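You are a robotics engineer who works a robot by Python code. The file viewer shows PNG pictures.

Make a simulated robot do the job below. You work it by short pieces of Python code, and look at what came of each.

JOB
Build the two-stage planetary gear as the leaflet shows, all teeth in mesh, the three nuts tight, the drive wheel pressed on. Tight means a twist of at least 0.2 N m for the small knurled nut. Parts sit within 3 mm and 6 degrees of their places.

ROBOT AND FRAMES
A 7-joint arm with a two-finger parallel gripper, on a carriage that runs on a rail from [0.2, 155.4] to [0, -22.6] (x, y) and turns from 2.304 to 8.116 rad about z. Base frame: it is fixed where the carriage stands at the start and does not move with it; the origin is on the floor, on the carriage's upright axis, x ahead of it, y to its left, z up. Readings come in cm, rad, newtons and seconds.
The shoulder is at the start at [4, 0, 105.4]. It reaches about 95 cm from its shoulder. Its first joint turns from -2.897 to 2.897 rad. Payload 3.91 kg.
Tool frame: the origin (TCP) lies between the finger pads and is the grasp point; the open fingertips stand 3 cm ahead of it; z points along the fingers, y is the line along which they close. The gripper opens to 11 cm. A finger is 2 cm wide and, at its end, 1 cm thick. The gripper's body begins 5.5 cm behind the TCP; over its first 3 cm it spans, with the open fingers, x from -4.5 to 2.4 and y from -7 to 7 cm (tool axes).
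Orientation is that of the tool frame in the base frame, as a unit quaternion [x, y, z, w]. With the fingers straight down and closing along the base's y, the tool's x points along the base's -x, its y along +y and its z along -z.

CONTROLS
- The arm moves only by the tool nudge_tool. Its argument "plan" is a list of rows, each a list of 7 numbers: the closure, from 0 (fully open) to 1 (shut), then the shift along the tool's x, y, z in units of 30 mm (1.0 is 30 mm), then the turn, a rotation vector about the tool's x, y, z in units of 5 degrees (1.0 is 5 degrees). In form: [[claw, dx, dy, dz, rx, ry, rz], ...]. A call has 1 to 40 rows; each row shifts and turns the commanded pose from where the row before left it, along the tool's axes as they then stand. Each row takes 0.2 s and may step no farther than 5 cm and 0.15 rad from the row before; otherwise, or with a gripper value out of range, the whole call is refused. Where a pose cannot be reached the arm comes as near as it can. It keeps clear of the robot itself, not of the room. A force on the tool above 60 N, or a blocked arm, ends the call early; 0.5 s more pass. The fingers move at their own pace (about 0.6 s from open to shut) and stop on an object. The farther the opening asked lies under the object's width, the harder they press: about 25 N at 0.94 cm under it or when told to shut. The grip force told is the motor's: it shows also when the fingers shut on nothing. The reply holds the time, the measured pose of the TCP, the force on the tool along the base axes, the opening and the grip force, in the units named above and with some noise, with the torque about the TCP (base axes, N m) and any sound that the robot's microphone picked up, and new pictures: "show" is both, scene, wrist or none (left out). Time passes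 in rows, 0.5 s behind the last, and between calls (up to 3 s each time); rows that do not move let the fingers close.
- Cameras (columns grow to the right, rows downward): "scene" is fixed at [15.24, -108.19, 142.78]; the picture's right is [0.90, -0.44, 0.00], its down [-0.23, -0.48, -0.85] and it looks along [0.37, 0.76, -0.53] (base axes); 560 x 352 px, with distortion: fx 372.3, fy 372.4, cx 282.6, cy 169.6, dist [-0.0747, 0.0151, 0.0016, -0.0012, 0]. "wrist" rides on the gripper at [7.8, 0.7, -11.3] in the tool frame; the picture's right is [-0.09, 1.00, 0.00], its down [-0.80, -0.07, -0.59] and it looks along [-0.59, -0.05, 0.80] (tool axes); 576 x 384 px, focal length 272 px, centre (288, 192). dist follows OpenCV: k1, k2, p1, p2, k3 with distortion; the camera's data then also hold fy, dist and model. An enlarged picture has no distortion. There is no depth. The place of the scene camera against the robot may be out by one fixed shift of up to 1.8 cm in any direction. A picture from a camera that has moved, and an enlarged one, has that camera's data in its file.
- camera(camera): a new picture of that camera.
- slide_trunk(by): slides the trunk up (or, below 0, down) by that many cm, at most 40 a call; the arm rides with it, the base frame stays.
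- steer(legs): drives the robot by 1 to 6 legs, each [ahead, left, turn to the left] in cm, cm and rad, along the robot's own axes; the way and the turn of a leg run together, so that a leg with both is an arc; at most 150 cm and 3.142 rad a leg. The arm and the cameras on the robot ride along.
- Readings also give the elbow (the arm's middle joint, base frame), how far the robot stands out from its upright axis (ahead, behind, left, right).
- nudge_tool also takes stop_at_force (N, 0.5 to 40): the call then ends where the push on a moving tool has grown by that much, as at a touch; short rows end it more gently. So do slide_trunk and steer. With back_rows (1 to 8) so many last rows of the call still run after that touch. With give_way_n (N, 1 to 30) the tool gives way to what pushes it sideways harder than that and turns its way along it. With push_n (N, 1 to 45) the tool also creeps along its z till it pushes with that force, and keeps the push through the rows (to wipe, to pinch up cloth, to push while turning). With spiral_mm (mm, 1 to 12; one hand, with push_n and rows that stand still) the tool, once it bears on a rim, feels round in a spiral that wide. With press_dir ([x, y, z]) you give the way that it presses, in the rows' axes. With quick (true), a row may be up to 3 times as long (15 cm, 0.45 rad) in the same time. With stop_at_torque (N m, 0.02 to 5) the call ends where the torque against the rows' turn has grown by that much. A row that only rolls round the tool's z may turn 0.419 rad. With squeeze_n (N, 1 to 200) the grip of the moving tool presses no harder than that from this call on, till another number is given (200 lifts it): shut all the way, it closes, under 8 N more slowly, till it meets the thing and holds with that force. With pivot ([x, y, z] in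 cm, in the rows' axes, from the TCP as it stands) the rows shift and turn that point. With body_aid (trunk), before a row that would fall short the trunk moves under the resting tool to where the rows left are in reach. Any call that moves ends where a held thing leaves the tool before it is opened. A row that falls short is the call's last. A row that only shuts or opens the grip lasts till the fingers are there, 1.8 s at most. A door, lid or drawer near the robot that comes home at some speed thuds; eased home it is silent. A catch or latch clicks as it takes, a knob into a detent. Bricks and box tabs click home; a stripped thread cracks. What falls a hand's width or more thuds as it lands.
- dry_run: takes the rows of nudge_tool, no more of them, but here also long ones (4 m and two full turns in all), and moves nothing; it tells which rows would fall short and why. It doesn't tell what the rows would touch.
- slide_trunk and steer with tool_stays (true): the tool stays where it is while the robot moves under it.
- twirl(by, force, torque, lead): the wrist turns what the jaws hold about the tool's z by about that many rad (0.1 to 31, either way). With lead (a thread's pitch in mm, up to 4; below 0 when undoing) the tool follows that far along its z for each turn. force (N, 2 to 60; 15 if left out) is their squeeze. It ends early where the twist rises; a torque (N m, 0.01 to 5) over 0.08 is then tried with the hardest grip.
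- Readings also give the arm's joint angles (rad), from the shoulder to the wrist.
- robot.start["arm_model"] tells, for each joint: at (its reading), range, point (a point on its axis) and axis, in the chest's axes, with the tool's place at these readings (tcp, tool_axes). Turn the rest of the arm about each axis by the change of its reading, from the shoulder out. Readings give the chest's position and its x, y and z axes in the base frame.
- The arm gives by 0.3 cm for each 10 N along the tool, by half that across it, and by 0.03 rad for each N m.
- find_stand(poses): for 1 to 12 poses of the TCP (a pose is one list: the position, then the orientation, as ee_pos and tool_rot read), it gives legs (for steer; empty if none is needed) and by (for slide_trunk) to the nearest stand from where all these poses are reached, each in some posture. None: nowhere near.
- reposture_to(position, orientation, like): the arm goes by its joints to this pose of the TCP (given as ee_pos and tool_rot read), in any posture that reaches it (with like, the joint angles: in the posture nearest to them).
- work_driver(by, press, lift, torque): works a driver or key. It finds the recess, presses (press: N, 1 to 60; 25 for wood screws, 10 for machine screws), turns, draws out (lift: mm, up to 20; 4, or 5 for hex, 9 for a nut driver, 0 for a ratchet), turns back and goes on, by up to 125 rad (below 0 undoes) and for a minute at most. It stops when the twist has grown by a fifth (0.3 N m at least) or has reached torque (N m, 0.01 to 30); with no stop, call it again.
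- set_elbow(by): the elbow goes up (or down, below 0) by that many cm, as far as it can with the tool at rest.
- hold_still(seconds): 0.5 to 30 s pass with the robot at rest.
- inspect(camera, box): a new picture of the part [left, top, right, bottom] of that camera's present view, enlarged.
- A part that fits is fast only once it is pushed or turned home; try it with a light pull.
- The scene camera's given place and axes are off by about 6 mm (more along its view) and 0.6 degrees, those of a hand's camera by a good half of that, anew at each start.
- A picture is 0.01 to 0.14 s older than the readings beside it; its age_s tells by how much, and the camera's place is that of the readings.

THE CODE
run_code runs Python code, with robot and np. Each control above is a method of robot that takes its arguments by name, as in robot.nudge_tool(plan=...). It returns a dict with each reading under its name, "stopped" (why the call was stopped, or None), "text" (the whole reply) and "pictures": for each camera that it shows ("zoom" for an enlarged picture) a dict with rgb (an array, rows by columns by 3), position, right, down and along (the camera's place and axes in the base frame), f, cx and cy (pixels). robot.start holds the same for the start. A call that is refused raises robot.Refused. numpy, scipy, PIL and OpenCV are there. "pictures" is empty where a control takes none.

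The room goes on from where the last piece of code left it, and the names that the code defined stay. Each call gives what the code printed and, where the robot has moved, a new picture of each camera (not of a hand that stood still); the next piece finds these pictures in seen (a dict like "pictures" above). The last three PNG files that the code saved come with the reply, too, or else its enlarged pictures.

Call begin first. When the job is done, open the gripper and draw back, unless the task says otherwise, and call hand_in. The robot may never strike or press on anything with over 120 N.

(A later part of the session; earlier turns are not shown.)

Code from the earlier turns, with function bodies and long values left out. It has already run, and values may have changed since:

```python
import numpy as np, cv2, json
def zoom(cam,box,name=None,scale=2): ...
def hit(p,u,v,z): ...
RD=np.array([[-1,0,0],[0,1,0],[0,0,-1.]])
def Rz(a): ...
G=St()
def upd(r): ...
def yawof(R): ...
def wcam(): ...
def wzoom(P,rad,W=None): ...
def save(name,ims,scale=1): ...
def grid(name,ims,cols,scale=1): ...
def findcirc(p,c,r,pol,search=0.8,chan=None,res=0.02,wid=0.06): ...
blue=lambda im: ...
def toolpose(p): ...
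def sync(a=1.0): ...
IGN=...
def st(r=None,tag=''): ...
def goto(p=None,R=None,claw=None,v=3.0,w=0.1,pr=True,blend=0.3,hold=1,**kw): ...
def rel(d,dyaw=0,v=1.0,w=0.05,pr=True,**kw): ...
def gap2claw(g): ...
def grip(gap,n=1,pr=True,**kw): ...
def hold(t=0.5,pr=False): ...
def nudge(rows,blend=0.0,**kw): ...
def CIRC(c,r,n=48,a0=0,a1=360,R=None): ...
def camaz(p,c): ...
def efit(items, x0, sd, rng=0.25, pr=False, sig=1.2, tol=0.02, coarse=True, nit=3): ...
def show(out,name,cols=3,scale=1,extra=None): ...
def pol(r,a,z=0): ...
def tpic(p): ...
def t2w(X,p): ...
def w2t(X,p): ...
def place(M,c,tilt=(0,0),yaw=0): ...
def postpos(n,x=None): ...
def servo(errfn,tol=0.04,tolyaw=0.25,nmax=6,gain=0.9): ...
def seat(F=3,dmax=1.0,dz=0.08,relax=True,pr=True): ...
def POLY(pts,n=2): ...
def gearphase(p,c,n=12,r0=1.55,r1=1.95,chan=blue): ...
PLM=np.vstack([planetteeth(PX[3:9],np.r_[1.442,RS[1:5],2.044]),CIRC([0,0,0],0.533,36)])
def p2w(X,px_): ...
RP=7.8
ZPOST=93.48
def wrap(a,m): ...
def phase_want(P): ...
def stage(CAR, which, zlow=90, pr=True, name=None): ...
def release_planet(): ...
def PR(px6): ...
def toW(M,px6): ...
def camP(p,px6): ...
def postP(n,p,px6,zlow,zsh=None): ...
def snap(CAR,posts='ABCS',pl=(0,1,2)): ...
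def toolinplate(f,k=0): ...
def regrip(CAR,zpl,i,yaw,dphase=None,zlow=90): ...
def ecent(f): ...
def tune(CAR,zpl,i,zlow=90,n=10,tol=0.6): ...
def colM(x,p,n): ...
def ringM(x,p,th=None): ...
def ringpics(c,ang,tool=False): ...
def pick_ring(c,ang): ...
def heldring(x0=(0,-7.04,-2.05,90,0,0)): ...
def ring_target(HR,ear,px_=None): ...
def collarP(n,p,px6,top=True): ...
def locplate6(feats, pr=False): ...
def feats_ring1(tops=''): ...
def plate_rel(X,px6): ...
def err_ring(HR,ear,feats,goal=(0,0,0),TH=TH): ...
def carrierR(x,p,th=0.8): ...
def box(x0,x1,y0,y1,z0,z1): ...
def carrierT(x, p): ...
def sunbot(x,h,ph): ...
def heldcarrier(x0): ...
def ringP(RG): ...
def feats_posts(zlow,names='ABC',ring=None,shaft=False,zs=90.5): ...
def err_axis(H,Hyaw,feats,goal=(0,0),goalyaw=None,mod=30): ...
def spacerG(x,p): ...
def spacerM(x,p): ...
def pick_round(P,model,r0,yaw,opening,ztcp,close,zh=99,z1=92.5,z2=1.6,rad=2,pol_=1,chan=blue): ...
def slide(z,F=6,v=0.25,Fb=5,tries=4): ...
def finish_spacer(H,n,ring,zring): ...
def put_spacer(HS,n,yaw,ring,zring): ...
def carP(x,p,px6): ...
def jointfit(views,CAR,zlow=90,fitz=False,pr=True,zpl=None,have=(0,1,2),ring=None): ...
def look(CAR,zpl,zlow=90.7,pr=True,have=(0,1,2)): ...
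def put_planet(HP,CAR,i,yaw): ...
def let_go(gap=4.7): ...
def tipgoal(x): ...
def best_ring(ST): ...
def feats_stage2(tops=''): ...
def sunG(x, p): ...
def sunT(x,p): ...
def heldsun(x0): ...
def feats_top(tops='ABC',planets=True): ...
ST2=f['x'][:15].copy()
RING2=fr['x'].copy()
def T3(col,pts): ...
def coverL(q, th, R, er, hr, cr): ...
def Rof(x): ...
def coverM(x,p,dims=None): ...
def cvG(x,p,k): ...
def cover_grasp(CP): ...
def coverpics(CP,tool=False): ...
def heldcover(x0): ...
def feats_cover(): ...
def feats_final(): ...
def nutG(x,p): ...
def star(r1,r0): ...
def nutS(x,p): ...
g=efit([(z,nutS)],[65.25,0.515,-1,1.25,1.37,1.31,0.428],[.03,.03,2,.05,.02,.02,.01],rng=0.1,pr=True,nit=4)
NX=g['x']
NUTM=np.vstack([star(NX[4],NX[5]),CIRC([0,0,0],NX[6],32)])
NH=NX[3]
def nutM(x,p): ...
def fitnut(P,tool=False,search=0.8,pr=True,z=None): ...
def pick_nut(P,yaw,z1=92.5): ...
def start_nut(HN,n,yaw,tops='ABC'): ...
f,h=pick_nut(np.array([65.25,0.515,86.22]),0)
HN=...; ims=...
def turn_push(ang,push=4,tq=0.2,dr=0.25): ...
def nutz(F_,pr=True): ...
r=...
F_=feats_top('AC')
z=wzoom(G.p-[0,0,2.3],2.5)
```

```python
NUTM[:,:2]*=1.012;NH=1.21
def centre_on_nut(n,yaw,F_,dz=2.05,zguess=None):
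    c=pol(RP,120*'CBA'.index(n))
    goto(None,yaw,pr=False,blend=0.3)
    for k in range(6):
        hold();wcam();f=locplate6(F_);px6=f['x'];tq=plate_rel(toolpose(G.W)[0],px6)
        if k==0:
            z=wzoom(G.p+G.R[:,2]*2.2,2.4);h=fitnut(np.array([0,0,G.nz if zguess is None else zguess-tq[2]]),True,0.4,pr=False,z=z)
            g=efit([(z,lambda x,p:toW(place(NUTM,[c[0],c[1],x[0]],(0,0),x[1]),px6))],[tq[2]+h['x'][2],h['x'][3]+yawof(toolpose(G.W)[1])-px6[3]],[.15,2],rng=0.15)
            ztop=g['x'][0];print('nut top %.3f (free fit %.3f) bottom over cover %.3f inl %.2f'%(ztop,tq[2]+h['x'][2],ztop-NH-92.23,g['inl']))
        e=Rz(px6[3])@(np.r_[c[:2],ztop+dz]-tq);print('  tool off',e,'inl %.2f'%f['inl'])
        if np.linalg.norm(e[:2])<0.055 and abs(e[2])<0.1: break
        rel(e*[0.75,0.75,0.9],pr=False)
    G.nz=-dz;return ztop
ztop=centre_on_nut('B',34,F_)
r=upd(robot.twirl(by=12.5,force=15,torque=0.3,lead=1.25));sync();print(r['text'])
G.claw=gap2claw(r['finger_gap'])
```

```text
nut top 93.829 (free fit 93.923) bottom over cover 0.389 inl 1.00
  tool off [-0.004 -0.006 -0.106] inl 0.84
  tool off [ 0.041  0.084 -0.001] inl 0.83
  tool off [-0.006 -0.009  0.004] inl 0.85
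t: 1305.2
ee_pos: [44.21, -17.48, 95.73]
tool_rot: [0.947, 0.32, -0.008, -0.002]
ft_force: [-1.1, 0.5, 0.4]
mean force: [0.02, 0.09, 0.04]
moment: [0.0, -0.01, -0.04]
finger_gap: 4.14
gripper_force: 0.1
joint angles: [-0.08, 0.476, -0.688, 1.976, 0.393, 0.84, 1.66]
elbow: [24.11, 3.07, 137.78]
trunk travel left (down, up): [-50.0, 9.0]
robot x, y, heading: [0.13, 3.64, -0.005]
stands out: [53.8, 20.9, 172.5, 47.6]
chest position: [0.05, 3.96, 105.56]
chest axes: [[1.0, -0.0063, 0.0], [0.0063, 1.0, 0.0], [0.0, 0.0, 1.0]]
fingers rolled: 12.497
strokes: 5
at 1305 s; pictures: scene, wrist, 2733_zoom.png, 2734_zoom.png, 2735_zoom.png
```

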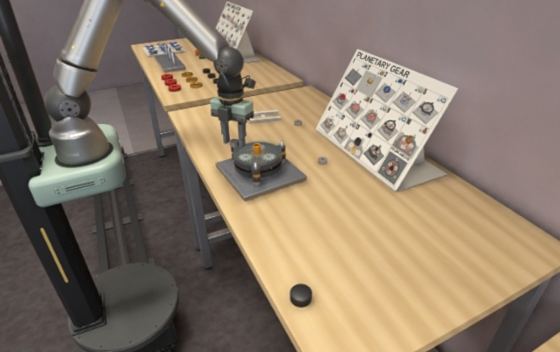

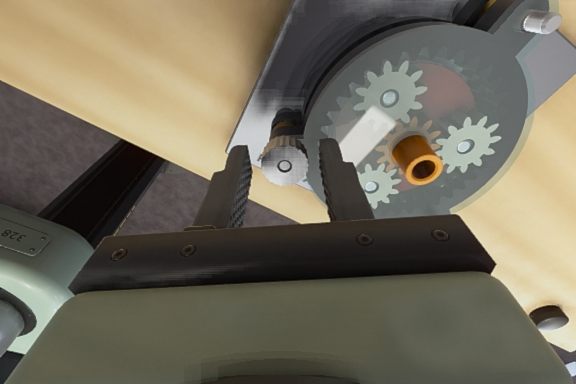

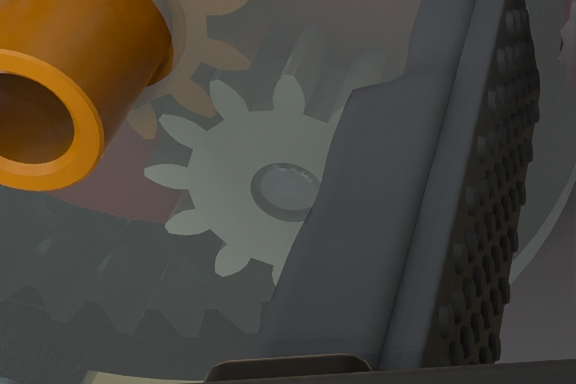

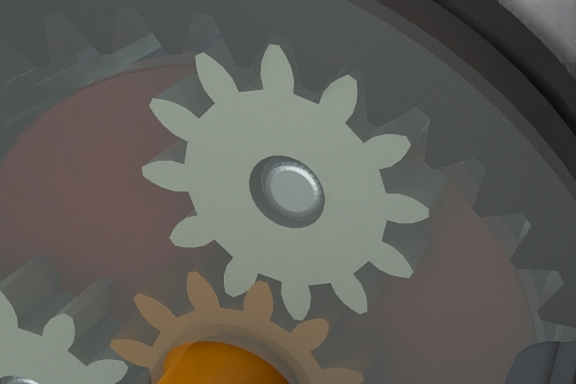

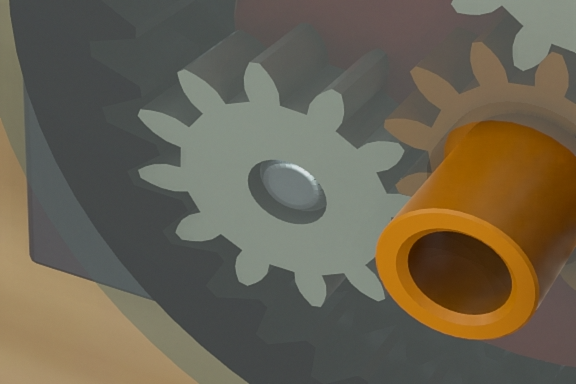

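```python
rel([0,0,0],90,w=0.14,pr=False)
ztop=centre_on_nut('B',34,F_,zguess=93.58)
r=upd(robot.twirl(by=12.5,force=15,torque=0.3,lead=1.25));sync();print(r['text'])
G.claw=gap2claw(r['finger_gap'])
```

```text
nut top 93.561 (free fit 93.605) bottom over cover 0.121 inl 1.00
  tool off [-0.009  0.071 -0.025] inl 0.82
  tool off [-0.048 -0.017 -0.034] inl 0.81
t: 1392.4
ee_pos: [44.14, -17.51, 95.35]
tool_rot: [0.651, 0.759, 0.009, 0.004]
ft_force: [-0.9, -0.5, 1.4]
moment: [-0.01, -0.05, 0.01]
finger_gap: 10.95
gripper_force: 0.0
joint angles: [0.103, 0.421, -0.468, 1.997, 0.29, 0.777, 0.668]
elbow: [22.43, 0.21, 138.72]
trunk travel left (down, up): [-50.0, 9.0]
robot x, y, heading: [0.13, 3.64, -0.005]
stands out: [51.3, 20.9, 172.5, 47.6]
chest position: [0.03, 3.96, 105.57]
chest axes: [[1.0, -0.0063, 0.0002], [0.0063, 1.0, 0.0], [-0.0002, 0.0, 1.0]]
stopped: the force on the tool changed by as much as was asked; the commanded pose is now the measured one
fingers rolled: 11.153
strokes: 6
at 1392 s; pictures: scene, wrist, 2753_zoom.png, 2754_zoom.png, 2755_zoom.png
```

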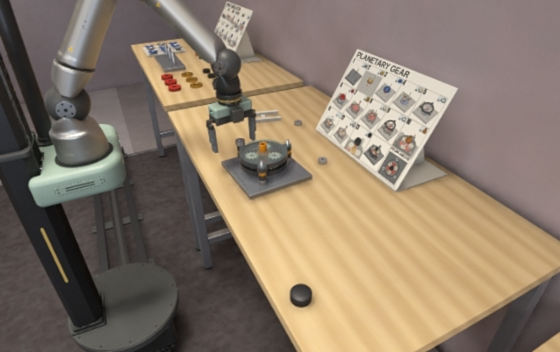

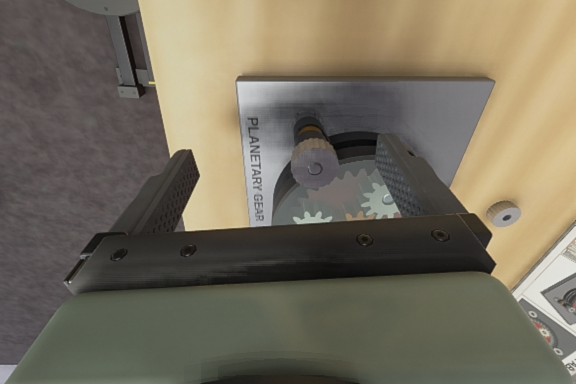

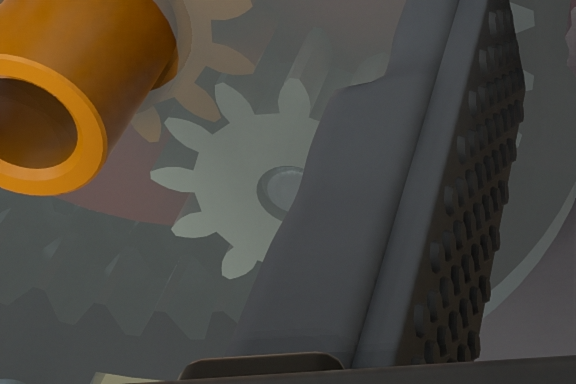

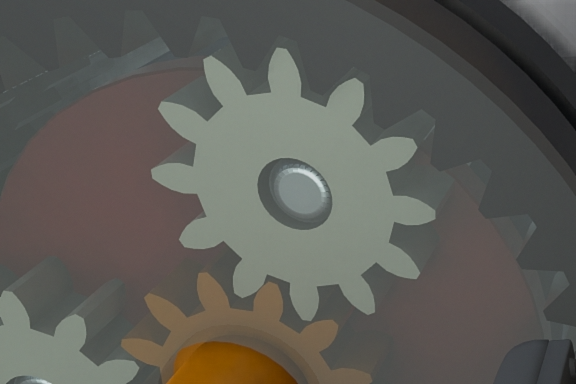

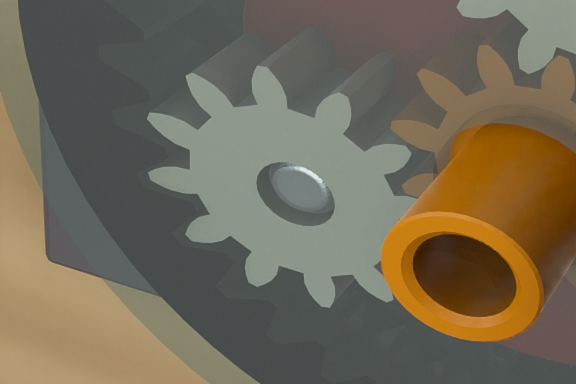

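```python
G.claw=0;print({k:r[k] for k in r if k not in IGN})
rel([0,0,1],v=0.3,pr=True);goto([None,None,101],v=1.5,blend=0,pr=False)
goto([49,-24,100],4,pr=False);hold();wcam()
z=wzoom([50,-24,92],9.5);save('a.png',z,2)
zoom('scene',[215,125,318,200],'b.png')
```

```text
{'fingers rolled': 11.153, 'strokes': 6}
 t 1393.8 p [44.2, -17.68, 96.26] yaw -81.08 z [ 0.013  0.01  -1.   ] F [-0.3, -0.1, 0.0] M [0.0, 0.01, -0.01] gap 10.96 0.0
at 1400 s; pictures: scene, wrist, a.png, b.png
```

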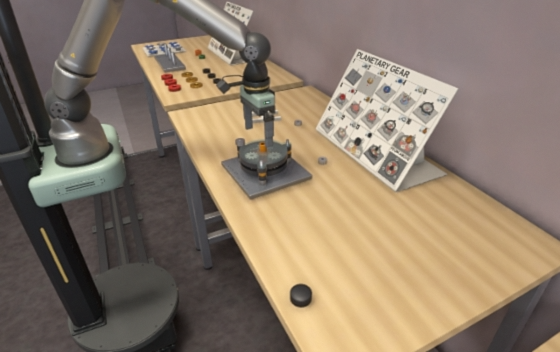

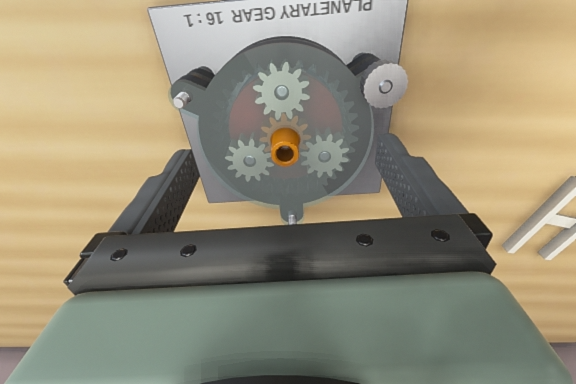

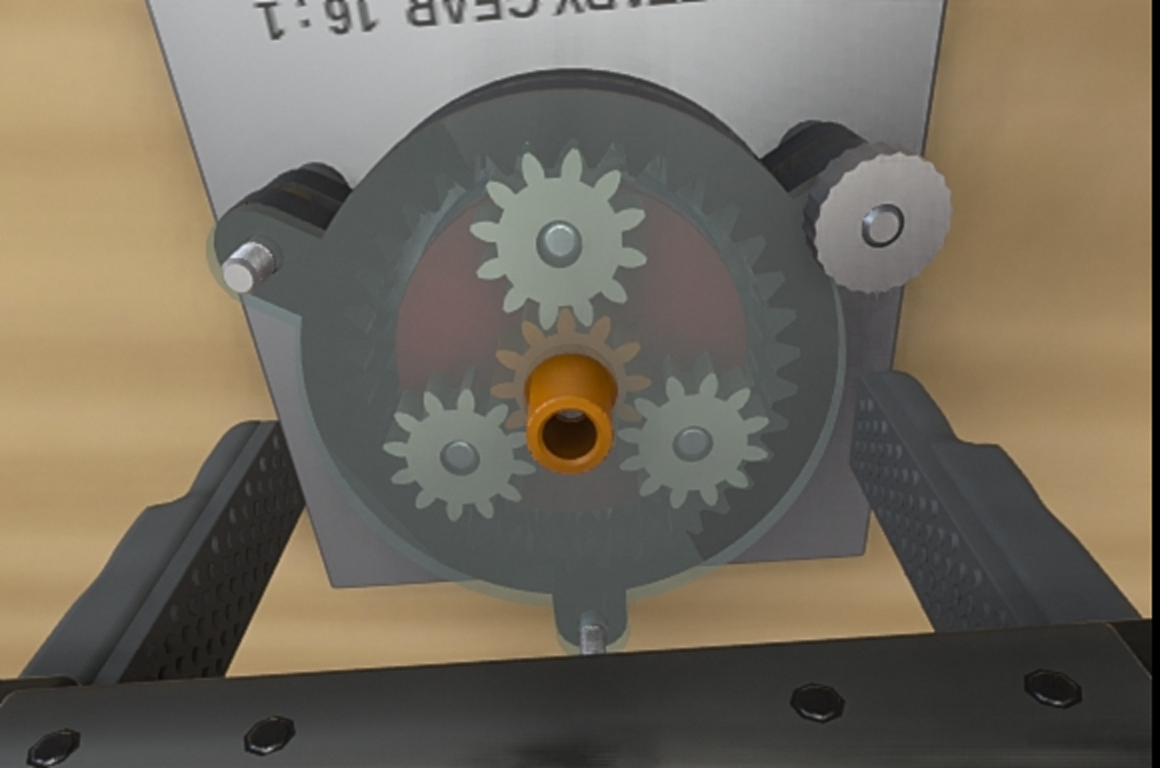

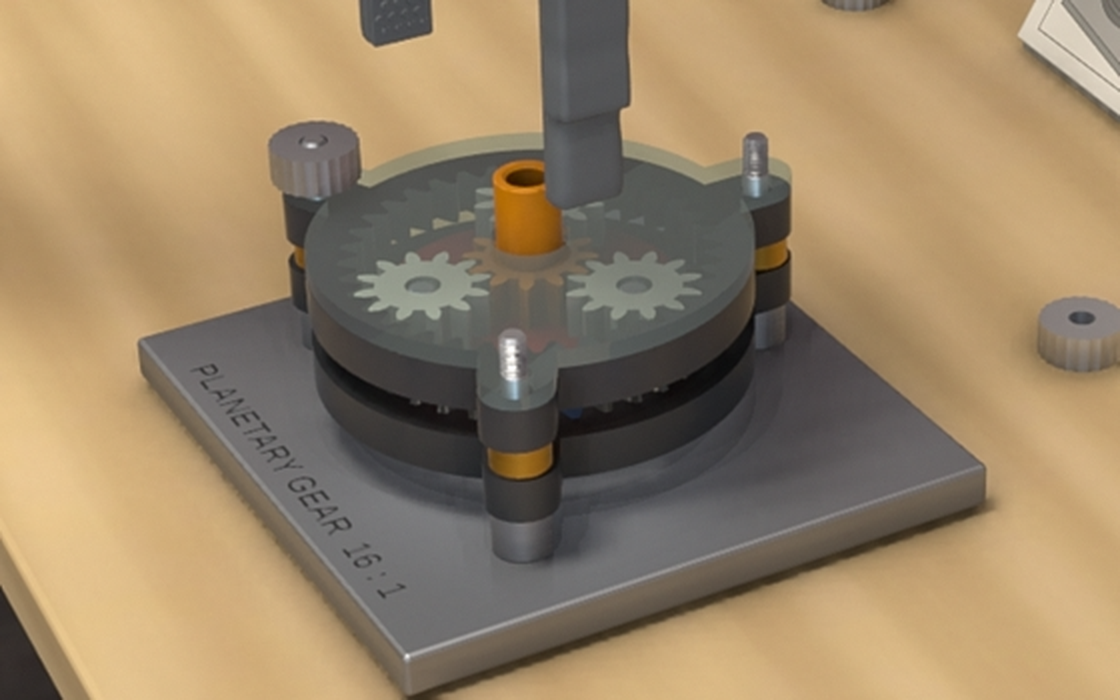

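```python
c=hit(z,570/2,434/2,94.35);print(c)
a_=hit(z,238/2,278/2,93.48);b_=hit(z,883/2,226/2,93.48);print(a_,b_,np.degrees(np.arctan2(*(b_-a_)[1::-1]))-90)
PC=c[:2].copy();PYAW=np.degrees(np.arctan2(*(b_-a_)[1::-1]))-90
pf=locplate6(feats_top('AC',False),True);PC=pf['x'][:2].copy();PYAW=pf['x'][3]
def survey(yaws=(4,64),nuts='',name='a.png',sun=True,h=100):
    global ST2,RING2,PC,PYAW
    V=[];ims=[]
    for yaw in yaws:
        goto(np.r_[PC-pol(0.5,yaw)[:2],h],yaw,claw=0,pr=False);hold();wcam()
        pf=locplate6(feats_top(''.join(n for n in 'ABC' if n not in nuts),False),True);px6=pf['x']
        V.append((px6,wzoom([*PC,92],8.5),[wzoom(p2w(np.r_[ST2[3+3*i:5+3*i],91.6],px6[:4]),2.7) for i in range(3)],{n:wzoom(p2w(pol(RP,120*'CBA'.index(n),93.4),px6[:4]),2.3) for n in nuts}))
    PC=np.mean([v[0][:2] for v in V],0);PYAW=np.mean([v[0][3] for v in V]);print('plate',PC,PYAW)
    for i in range(3):
        P=p2w(np.r_[ST2[3+3*i:5+3*i],91.58],V[0][0][:4]);ph=gearphase(V[0][2][i],findcirc(V[0][2][i],P,0.53,1,0.6,blue,wid=0.15))-V[0][0][3]
        g=efit([(v[2][i],lambda x,p,px6=v[0]:toW(place(PLM,x,(0,0),x[3]),px6)) for v in V],[*ST2[3+3*i:5+3*i],91.58,ph],[.1,.1,.05,2],rng=0.3,nit=4)
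        print('planet',i,g['x'],'ring phase err %.2f'%wrap(g['x'][3]-phase_want(g['x']),30),'inl %.2f'%g['inl']);ST2[3+3*i:6+3*i]=g['x'][[0,1,3]]
    g=efit([(v[1],lambda x,p,px6=v[0]:toW(coverM(x,camP(p,px6))[:,:7],px6)) for v in V],[-0.03,0,92.23,0,0,0],[.04,.04,.1,.3,.4,.4]);print('cover',g['x'],'inl %.2f'%g['inl'])
    if sun:
        psi=np.mean([2*np.degrees(np.arctan2(ST2[4+3*i],ST2[3+3*i]))-ST2[5+3*i]+15 for i in range(1)])
        g=efit([(v[1],lambda x,p,px6=v[0]:toW(sunT(x,camP(p,px6)),px6)) for v in V],[0,0,91.57,wrap(psi,30),0,0],[.04,.04,.1,3,.3,.3]);print('sun',g['x'],'inl %.2f'%g['inl'])
    for n in nuts:
        c=pol(RP,120*'CBA'.index(n));best=None
        for ph in (-5,0,5):
            g=efit([(v[3][n],lambda x,p,px6=v[0]:toW(place(NUTM,x,x[4:6],x[3]),px6)) for v in V],[c[0],c[1],93.45,ph,0,0],[.03,.03,.08,2,.5,.5],rng=0.15)
            if best is None or g['inl']>best['inl']: best=g
        print('nut',n,best['x']-np.r_[c,0,0,0],'inl %.2f'%best['inl'])
    if name: grid(name,[v[1] for v in V],2,1.3)
survey(nuts='B')
```

```text
[ 50.155 -24.156  94.35 ]
[ 46.803 -31.123  93.48 ] [ 45.948 -17.665  93.48 ] 3.6356202792188554
fit [ 50.314 -24.153  -0.01    3.459   0.012  -0.222] sd [0.006 0.004 0.011 0.039 0.091 0.062] inl 0.63 [(78, 111), (24, 43), (25, 48)]
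fit [ 50.354 -24.186  -0.005   3.492   0.009  -0.023] sd [0.005 0.004 0.011 0.037 0.091 0.067] inl 0.59 [(79, 111), (14, 43), (57, 99)]
fit [ 50.377 -24.054  -0.117   3.594  -0.058  -0.08 ] sd [0.005 0.004 0.013 0.022 0.083 0.071] inl 0.69 [(76, 98), (24, 43), (74, 111)]
plate [ 50.366 -24.12 ] 3.5432890884326795
planet 0 [  1.881   3.071  91.59  -13.941] ring phase err -1.92 inl 0.95
planet 1 [ -3.539   0.01   91.599 -14.686] ring phase err -0.02 inl 1.00
planet 2 [  1.83   -3.148  91.575 -14.493] ring phase err 0.84 inl 0.99
cover [ 0.017 -0.012 92.245  0.192 -0.042  0.188] inl 0.55
sun [-0.01  -0.027 91.591 -0.878  0.245 -0.339] inl 0.64
nut B [-0.015 -0.025 93.461 -5.72   0.274 -0.037] inl 0.92
at 1405 s; pictures: scene, wrist, a.png
```

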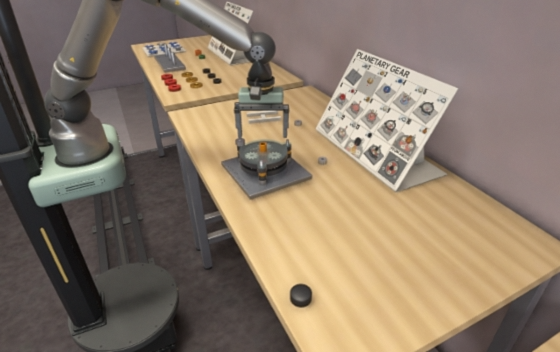

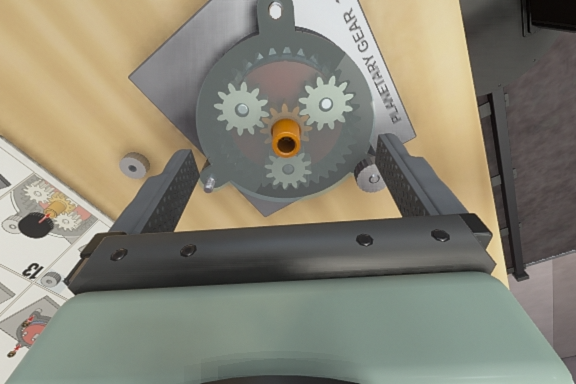

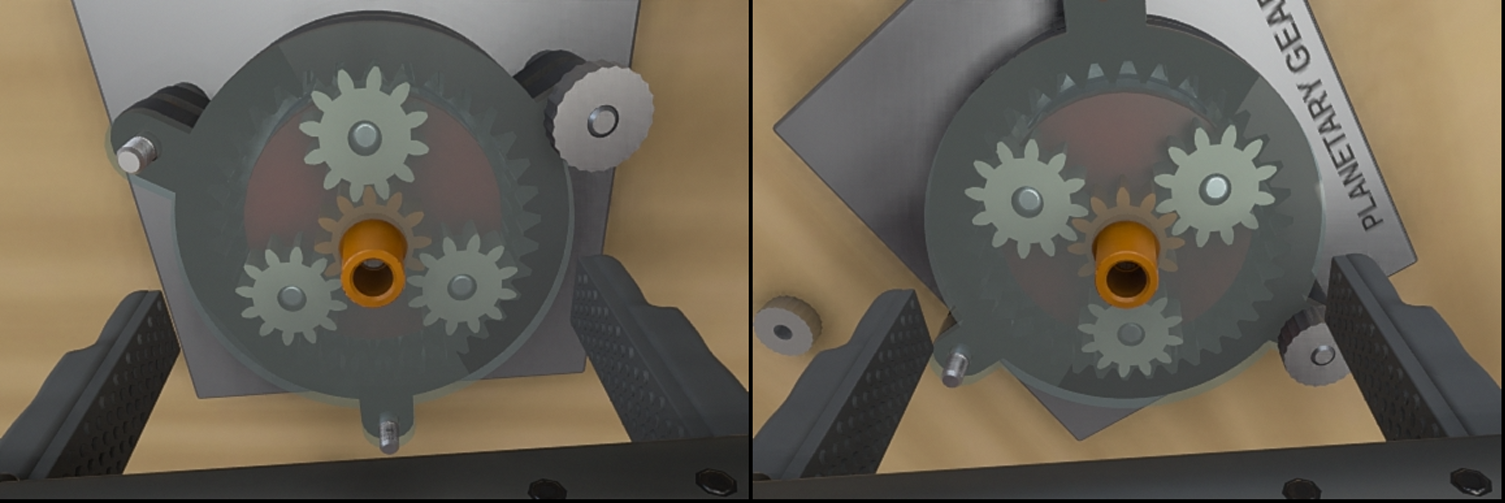

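```python
def mz(n=5):
    M=[];F=[]
    for i in range(n): r=hold(0.5);M.append(r['moment']);F.append(r['mean force'])
    return np.mean(M,0),np.mean(F,0)
def nutphase():
    wcam();h=fitnut(np.array([0,0,G.nz]),True,0.3,pr=False);return h['x'][3],h['inl']
def feats_nut(n,done=''):
    return feats_top(''.join(k for k in 'ABC' if k!=n and k not in done))
T=postpos('B');goto([T[0],T[1],100],34,claw=gap2claw(4.0),pr=False);goto([None,None,96.3],v=1,pr=False)
F_=feats_nut('B');ztop=centre_on_nut('B',34,F_,zguess=93.46)
m0,f0=mz();print('zero',m0,f0)
grip(0,pr=False);m,f_=mz();print('gripped',m,f_,G.last['finger_gap'],nutphase(),yawof(G.R))
for k in range(10):
    rel([0,0,0],-0.6,pr=False);m,f_=mz(4);print(k,'yaw %.2f'%yawof(G.R),'Mz %.3f'%(m[2]-m0[2]),f_,nutphase(),[(q,G.last[q]) for q in G.last if q not in IGN])
    if m[2]-m0[2]>0.3: break
```

```text
nut top 93.386 (free fit 93.467) bottom over cover -0.054 inl 0.98
  tool off [-0.124  0.021 -0.809] inl 0.75
  tool off [ 0.013  0.045 -0.072] inl 0.77
zero [ 0.    -0.004 -0.002] [-0.016 -0.03  -0.106]
gripped [0.002 0.012 0.01 ] [-0.748  1.042  0.18 ] 2.64 (np.float64(8.513425393711659), np.float64(1.0)) 34.07897530772477
0 yaw 33.72 Mz 0.127 [-0.17   0.033  0.095] (np.float64(8.645025215059924), np.float64(0.9921875)) []
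1 yaw 33.35 Mz 0.137 [-0.053 -0.162  0.05 ] (np.float64(-6.048196111468204), np.float64(0.9921875)) []
2 yaw 32.41 Mz 0.117 [0.175 0.022 0.155] (np.float64(9.210326035460687), np.float64(0.9921875)) []
3 yaw 32.05 Mz 0.147 [-0.073 -0.202  0.18 ] (np.float64(9.325283404712296), np.float64(0.984375)) []
4 yaw 31.21 Mz 0.149 [-0.097 -0.015  0.18 ] (np.float64(9.99500805451733), np.float64(0.984375)) []
5 yaw 30.74 Mz 0.142 [-0.102  0.02   0.097] (np.float64(-4.561147702481076), np.float64(0.9765625)) []
6 yaw 30.27 Mz 0.132 [-2.455  1.458  0.045] (np.float64(-4.36069795149659), np.float64(1.0)) []
7 yaw 29.44 Mz 0.114 [-2.355  1.545  0.225] (np.float64(-3.7580547873134895), np.float64(0.9765625)) []
8 yaw 28.96 Mz 0.119 [-3.02   1.752  0.095] (np.float64(-3.48919060375172), np.float64(1.0)) []
9 yaw 28.13 Mz 0.095 [-2.777  2.02   0.275] (np.float64(11.714050435939546), np.float64(0.9921875)) []
at 1442 s; pictures: scene, wrist, 2880_zoom.png, 2887_zoom.png, 2894_zoom.png
```

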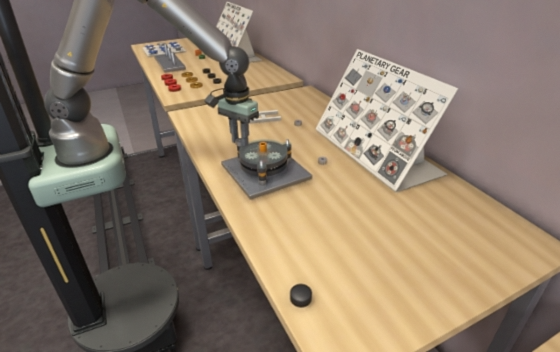

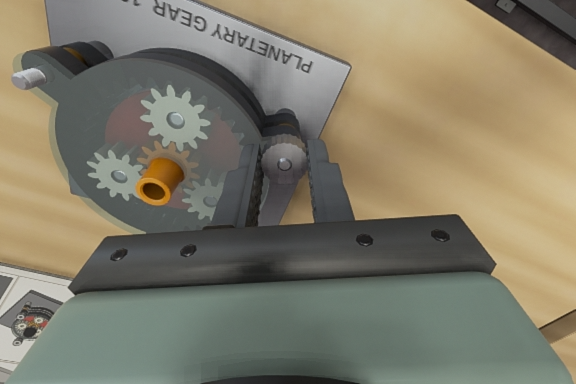

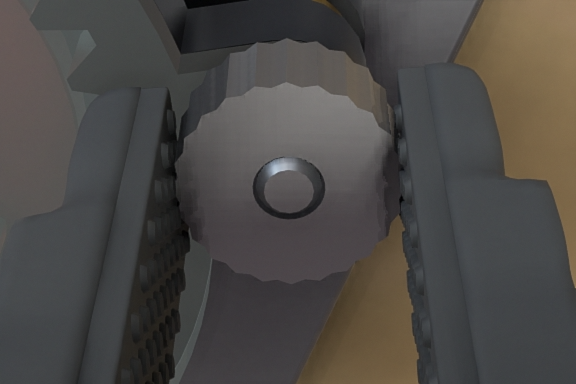

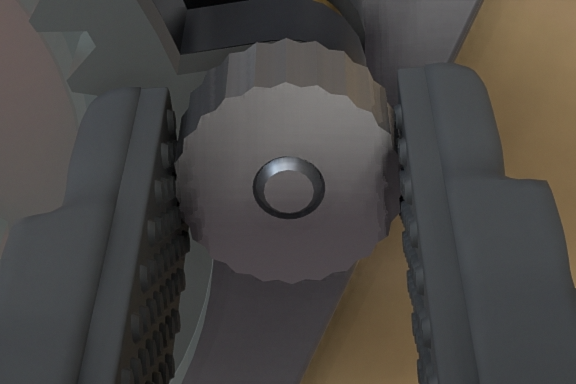

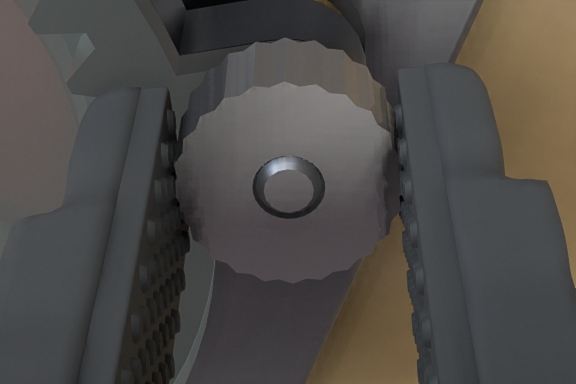

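```python
def nutstate(F_,tag=''):
    hold();wcam();f=locplate6(F_);px6=f['x'];h=fitnut(np.array([0,0,G.nz]),True,0.3,pr=False);ty=yawof(toolpose(G.W)[1])
    ph=(h['x'][3]+ty-px6[3])%15
    print(tag,'plate',px6[:4],'%.2f'%f['inl'],'tool yaw in plate %.2f'%(ty-px6[3]),'nut in hand',h['x'][:3],'ph %.2f'%(h['x'][3]%15),'nut phase in plate %.2f'%ph,'M',G.last['moment'],'F',G.last['mean force'],'gap',G.last['finger_gap'],G.last['gripper_force']);return ph
nutstate(F_,'now')
for tq in (0.1,0.15):
    r=nudge([[1,0,0,0,0,0,0.3]]*4,stop_at_torque=tq);st(r);nutstate(F_,'after %.2f'%tq)
```

```text
now plate [ 50.312 -24.013   0.01    3.576] 0.79 tool yaw in plate 24.64 nut in hand [-0.056  0.007 -2.039] ph 11.84 nut phase in plate 6.48 M [-0.01, -0.01, 0.09] F [-2.96, 2.14, 0.01] gap 2.66 24.8
 t 1443.2 p [46.0, -17.55, 95.52] yaw 27.07 z [ 0.  0. -1.] F [-0.1, 0.1, -0.8] M [0.07, 0.0, -0.08] gap 2.66 25.1 STOP: stopped in row 3: the torque grew by the amount asked; the commanded pose is now the measured one [('stopped in row 3', 'the torque grew by the amount asked; the commanded pose is now the measured one')]
after 0.10 plate [ 50.319 -24.106   0.003   3.437] 0.77 tool yaw in plate 23.47 nut in hand [-0.092  0.004 -2.048] ph 13.07 nut phase in plate 6.54 M [0.05, 0.02, -0.08] F [0.95, 0.11, 0.16] gap 2.66 24.9
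 t 1444.6 p [45.99, -17.56, 95.52] yaw 26.35 z [-0.002  0.001 -1.   ] F [0.8, -0.4, 0.0] M [0.01, 0.01, -0.18] gap 2.66 24.6 STOP: stopped in row 2: the torque grew by the amount asked; the commanded pose is now the measured one [('stopped in row 2', 'the torque grew by the amount asked; the commanded pose is now the measured one')]
after 0.15 plate [ 50.287 -24.126   0.114   3.461] 0.77 tool yaw in plate 22.89 nut in hand [-0.079  0.004 -2.052] ph 13.83 nut phase in plate 6.72 M [0.0, -0.02, -0.14] F [0.26, -0.4, 0.4] gap 2.66 25.5
at 1445 s; pictures: scene, wrist, 2919_zoom.png, 2920_zoom.png, 2921_zoom.png
```

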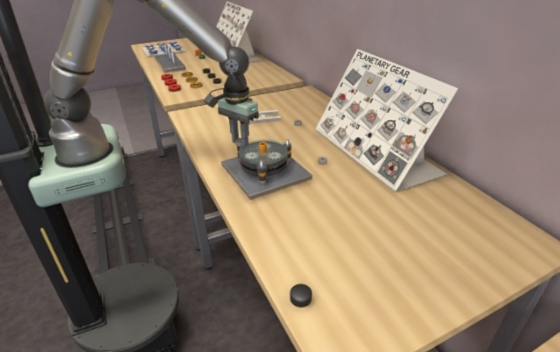

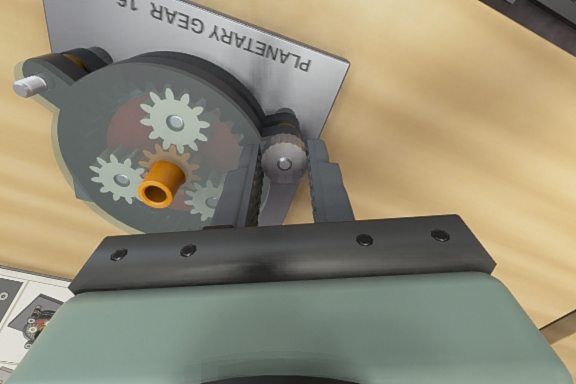

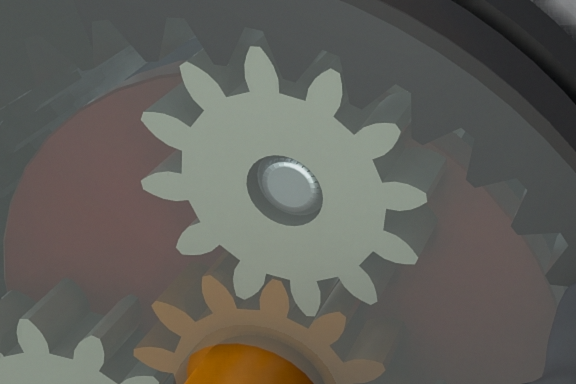

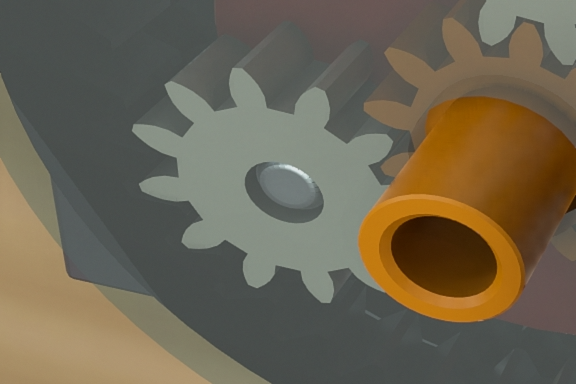

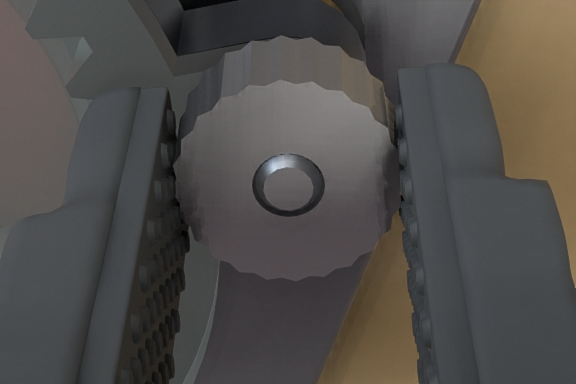

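```python
import inspect as _ins
r=robot.hold_still(seconds=1.0)
print(r['text'])
```

```text
t: 1446.1
ee_pos: [45.99, -17.55, 95.52]
tool_rot: [-0.229, 0.973, 0.0, -0.001]
ft_force: [-0.7, 0.7, 0.2]
mean force: [-0.06, 0.1, 0.09]
moment: [-0.04, -0.08, -0.04]
finger_gap: 2.66
gripper_force: 25.3
joint angles: [0.414, 0.421, -0.065, 1.932, 0.038, 0.792, -0.969]
elbow: [21.13, -4.09, 138.57]
trunk travel left (down, up): [-50.0, 9.0]
robot x, y, heading: [0.13, 3.64, -0.005]
stands out: [52.0, 20.9, 172.5, 47.6]
chest position: [0.05, 3.96, 105.58]
chest axes: [[1.0, -0.0063, 0.0], [0.0063, 1.0, 0.0], [0.0, 0.0, 1.0]]
at 1446 s; pictures: scene, wrist
```

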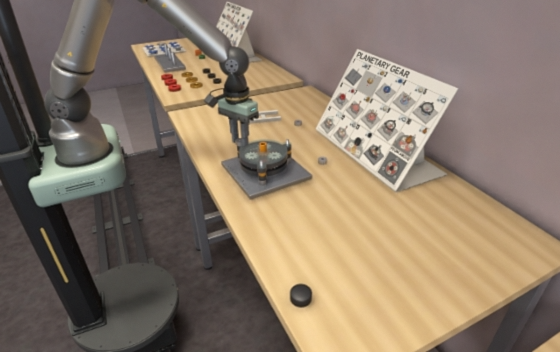

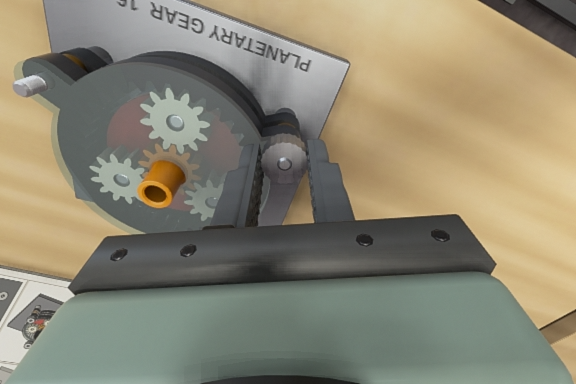

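```python
grip(3.6);M0,F0=mz(4);print('zero',M0,F0)
centre_on_nut('B',yawof(G.cR),F_)
grip(0,n=2);print('gripped',mz(3))
nutstate(F_,'before')
r=nudge([[G.claw,0,0,0,0,0,0.25]]*12,stop_at_torque=0.25);print(r['text'])
print(mz(2));nutstate(F_,'after')
```

```text
t 1446.6 p [46.0, -17.55, 95.52] yaw 26.49 z [-0.002 -0.    -1.   ] F [-0.23, 0.13, -0.01] M [0.02, 0.0, -0.02] gap 3.57 0.1  
zero [-0.01   0.002 -0.005] [-0.015  0.125  0.073]
nut top 93.385 (free fit 93.457) bottom over cover -0.055 inl 0.99
  tool off [-0.029 -0.019 -0.071] inl 0.73
 t 1450.4 p [45.99, -17.55, 95.52] yaw 26.49 z [-0.002 -0.    -1.   ] F [0.03, -0.22, 0.03] M [0.01, 0.0, 0.0] gap 2.66 25.2  
gripped (array([ 0.013, -0.   ,  0.01 ]), array([ 0.   , -0.057,  0.123]))
before plate [ 50.286 -24.122   0.113   3.456] 0.77 tool yaw in plate 22.99 nut in hand [-0.078  0.004 -2.053] ph 13.77 nut phase in plate 6.76 M [0.03, 0.04, 0.05] F [-0.13, -0.44, 0.01] gap 2.66 25.0
t: 1455.5
ee_pos: [46.12, -17.46, 95.45]
tool_rot: [-0.103, 0.995, 0.0, 0.0]
ft_force: [0.5, -0.7, 0.1]
moment: [-0.01, 0.0, 0.19]
finger_gap: 2.62
gripper_force: 24.9
joint angles: [0.363, 0.421, -0.122, 1.932, 0.066, 0.789, -0.733]
elbow: [21.9, -3.1, 138.68]
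joints allow a turn about the tool's z of: [4.538, -3.316]
trunk travel left (down, up): [-50.0, 9.0]
robot x, y, heading: [0.13, 3.64, -0.005]
stands out: [52.1, 20.9, 172.5, 47.6]
chest position: [0.05, 3.96, 105.58]
chest axes: [[1.0, -0.0062, 0.0], [0.0062, 1.0, 0.0001], [0.0, -0.0001, 1.0]]
(array([-0.04 , -0.015,  0.11 ]), array([ 0.64, -1.1 ,  0.17]))
after plate [ 50.407 -24.123  -0.027   3.521] 0.74 tool yaw in plate 8.11 nut in hand [-0.161  0.001 -2.057] ph 13.44 nut phase in plate 6.55 M [0.0, -0.08, 0.08] F [1.02, -0.76, 0.09] gap 2.61 24.6
at 1457 s; pictures: scene, wrist, 2959_zoom.png, 2960_zoom.png, 2961_zoom.png
```

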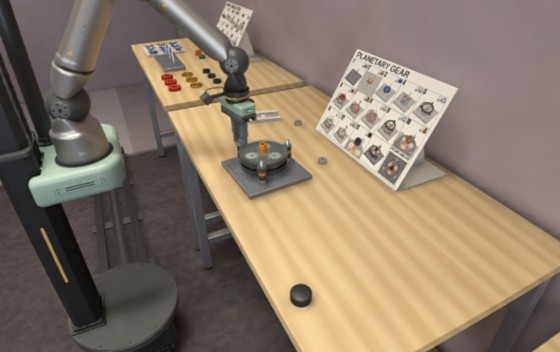

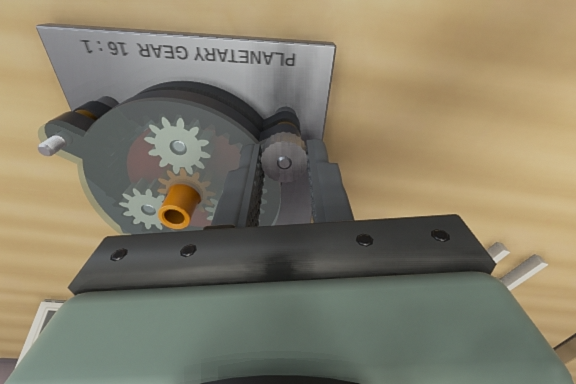

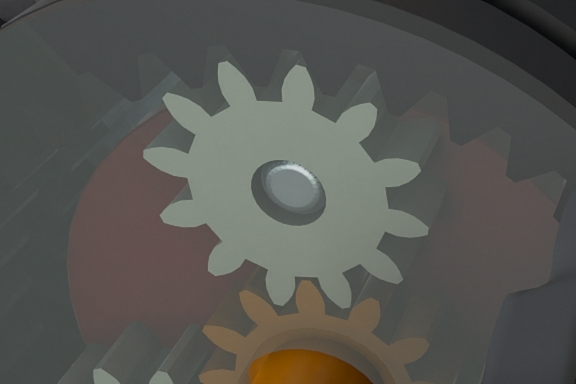

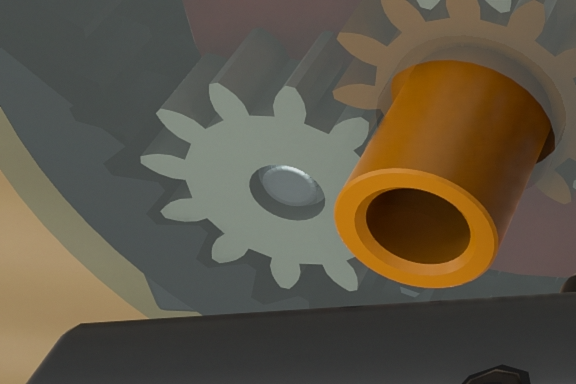

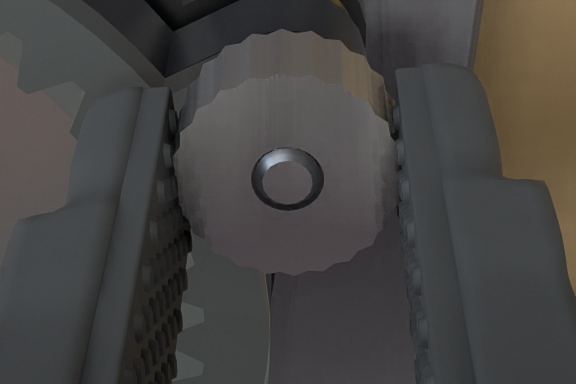

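```python
for k in range(3):
    r=nudge([[G.claw,0,0,0,0,0,0.25]]*4,stop_at_torque=0.3);print('M',r['moment'],'F',r['ft_force'],'gap',r['finger_gap'],r['stopped'])
    nutstate(F_,'step %d'%k)
    if r['stopped']: break
```

```text
M [0.02, 0.03, 0.29] F [0.8, -0.4, -0.2] gap 2.61 None
step 0 plate [ 50.285 -24.123  -0.005   3.467] 0.71 tool yaw in plate 3.36 nut in hand [-0.12   0.001 -2.052] ph 1.60 nut phase in plate 4.95 M [-0.1, 0.03, 0.22] F [-0.22, -0.05, 0.16] gap 2.61 24.8
M [0.01, 0.01, 0.29] F [-0.6, -1.1, 1.4] gap 2.61 None
step 1 plate [ 50.285 -24.107  -0.058   3.438] 0.71 tool yaw in plate -1.78 nut in hand [-0.135  0.003 -2.05 ] ph 2.70 nut phase in plate 0.92 M [0.04, -0.01, 0.21] F [-0.22, -0.81, 2.49] gap 2.61 25.3
M [0.0, -0.07, 0.3] F [3.0, -0.8, -1.4] gap 2.61 None
step 2 plate [ 50.212 -24.097  -0.041   3.532] 0.78 tool yaw in plate -6.67 nut in hand [-0.129  0.002 -2.052] ph 3.21 nut phase in plate 11.54 M [0.0, -0.09, 0.24] F [2.68, -1.33, -0.04] gap 2.61 24.8
at 1462 s; pictures: scene, wrist, 2985_zoom.png, 2986_zoom.png, 2987_zoom.png
```

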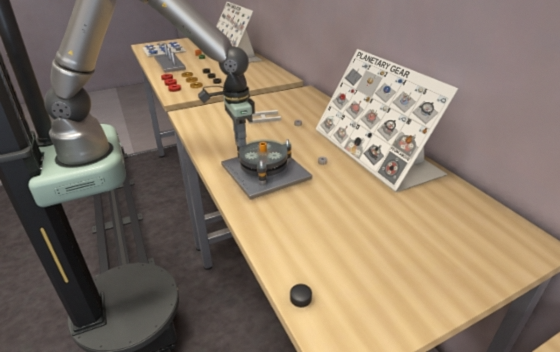

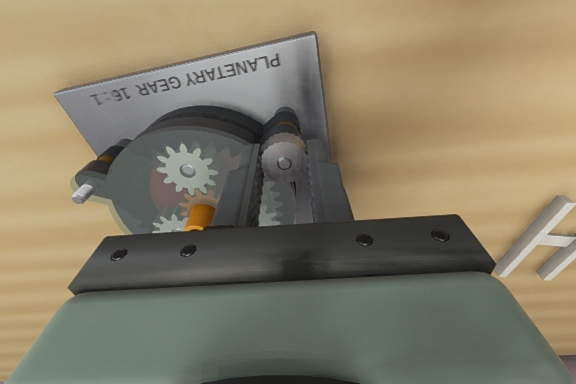

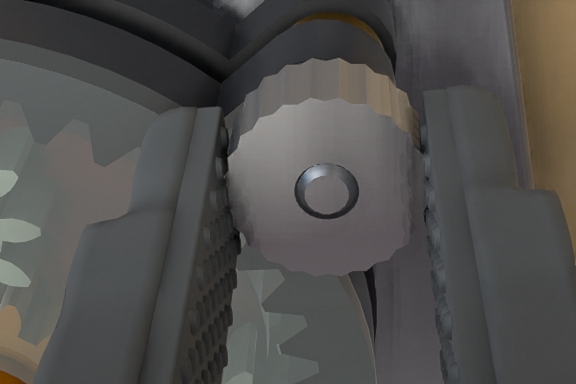

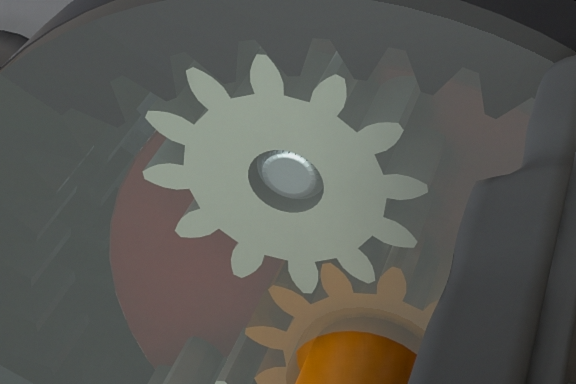

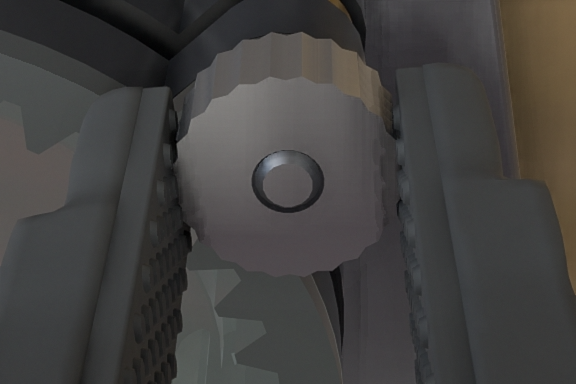

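```python
for k in range(2):
    r=nudge([[G.claw,0,0,0,0,0,0.25]]*4,stop_at_torque=0.2);print('M',r['moment'],'F',r['ft_force'],'gap',r['finger_gap'],r['stopped'],[(k,r[k]) for k in r if k not in IGN])
    nutstate(F_,'step %d'%k)
    if r['stopped']: break
```

```text
M [-0.06, -0.03, 0.28] F [0.8, -0.7, 3.5] gap 2.62 None []
step 0 plate [ 50.3   -24.121   0.038   3.476] 0.81 tool yaw in plate -11.63 nut in hand [-0.117  0.003 -2.05 ] ph 5.37 nut phase in plate 8.74 M [-0.06, -0.03, 0.19] F [0.09, -1.31, 2.85] gap 2.62 24.5
M [0.01, -0.05, 0.16] F [2.4, -1.5, 0.1] gap 2.66 None []
step 1 plate [ 50.287 -24.111   0.072   3.471] 0.78 tool yaw in plate -16.71 nut in hand [-0.077  0.003 -2.037] ph 10.35 nut phase in plate 8.63 M [-0.12, -0.04, 0.2] F [2.56, -0.95, 0.31] gap 2.64 25.0
at 1466 s; pictures: scene, wrist, 3000_zoom.png, 3001_zoom.png, 3002_zoom.png
```

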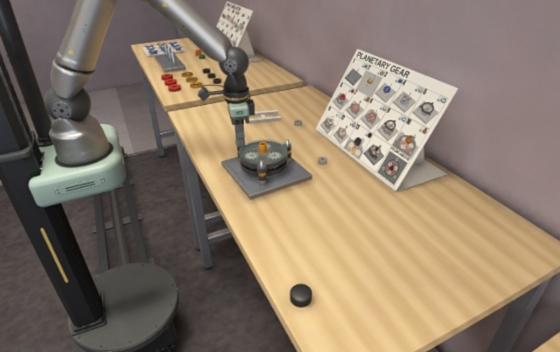

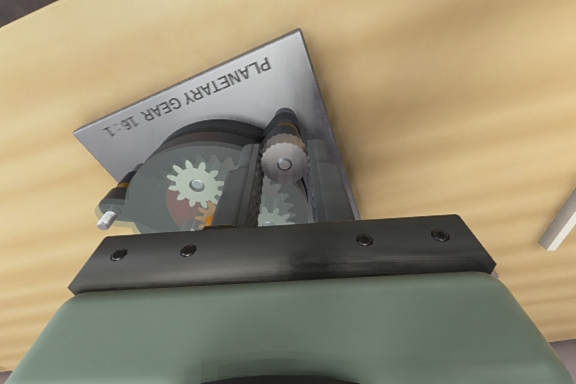

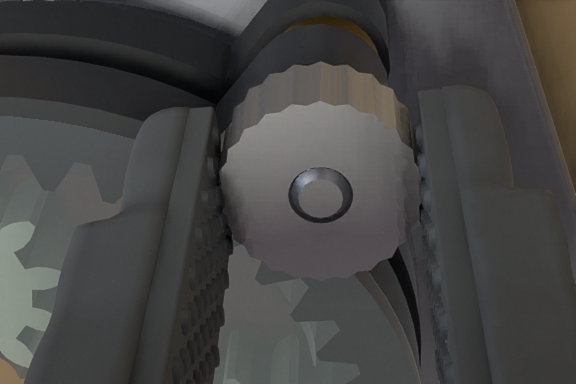

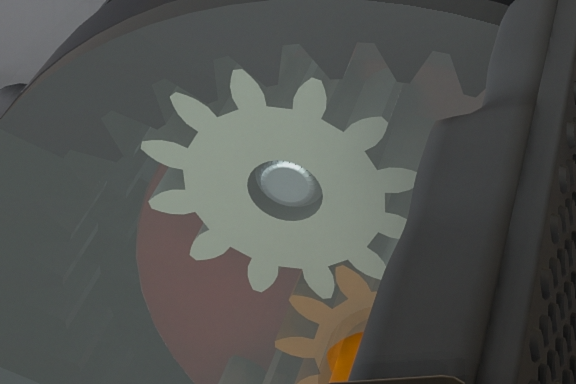

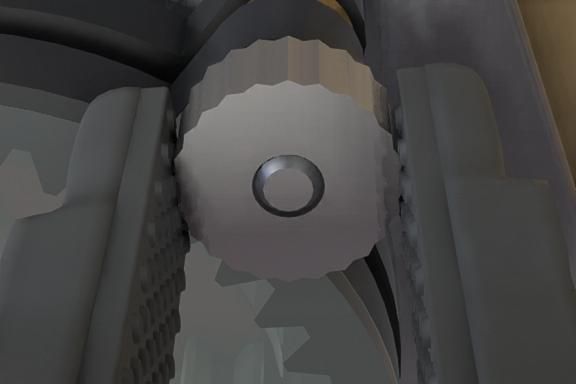

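```python
grip(3.8);sync();goto([None,None,100.5],v=1,pr=False)
goto([62,-8,100.5],0,pr=False)
P=np.array([73.8,0.4,86.22])
f,h=pick_nut(P,0)
st()
if h is not None: HN=h['x'];print(HN,h['inl'])
```

```text
t 1466.3 p [45.86, -17.55, 95.57] yaw -13.67 z [ 0.002 -0.004 -1.   ] F [0.76, -0.38, -0.09] M [0.02, -0.04, -0.01] gap 3.74 0.1  
nut [74.054  0.081 86.135  0.635] inl 1.00
nut [74.096  0.049 86.085  0.929] inl 0.98
  in jaws [-0.076  0.019 -2.207]
  in jaws [ 0.004  0.006 -2.219]
 t 1481.0 p [74.06, 0.03, 88.3] yaw 0.11 z [ 0.  0. -1.] F [-0.13, -0.26, -0.28] M [0.01, 0.0, -0.01] gap 2.58 25.1  
nut [ 0.021  0.004 -2.25   1.046 -0.005  0.246] inl 0.96
 t 1482.9 p [74.02, 0.02, 91.17] yaw 0.11 z [ 0.  0. -1.] F [0.23, 0.28, -0.65] M [0.03, -0.01, -0.01] gap 2.58 25.0  
[ 0.021  0.004 -2.25   1.046 -0.005  0.246] 0.9609375
at 1483 s; pictures: scene, wrist, 3020_zoom.png, 3024_zoom.png, 3030_zoom.png
```

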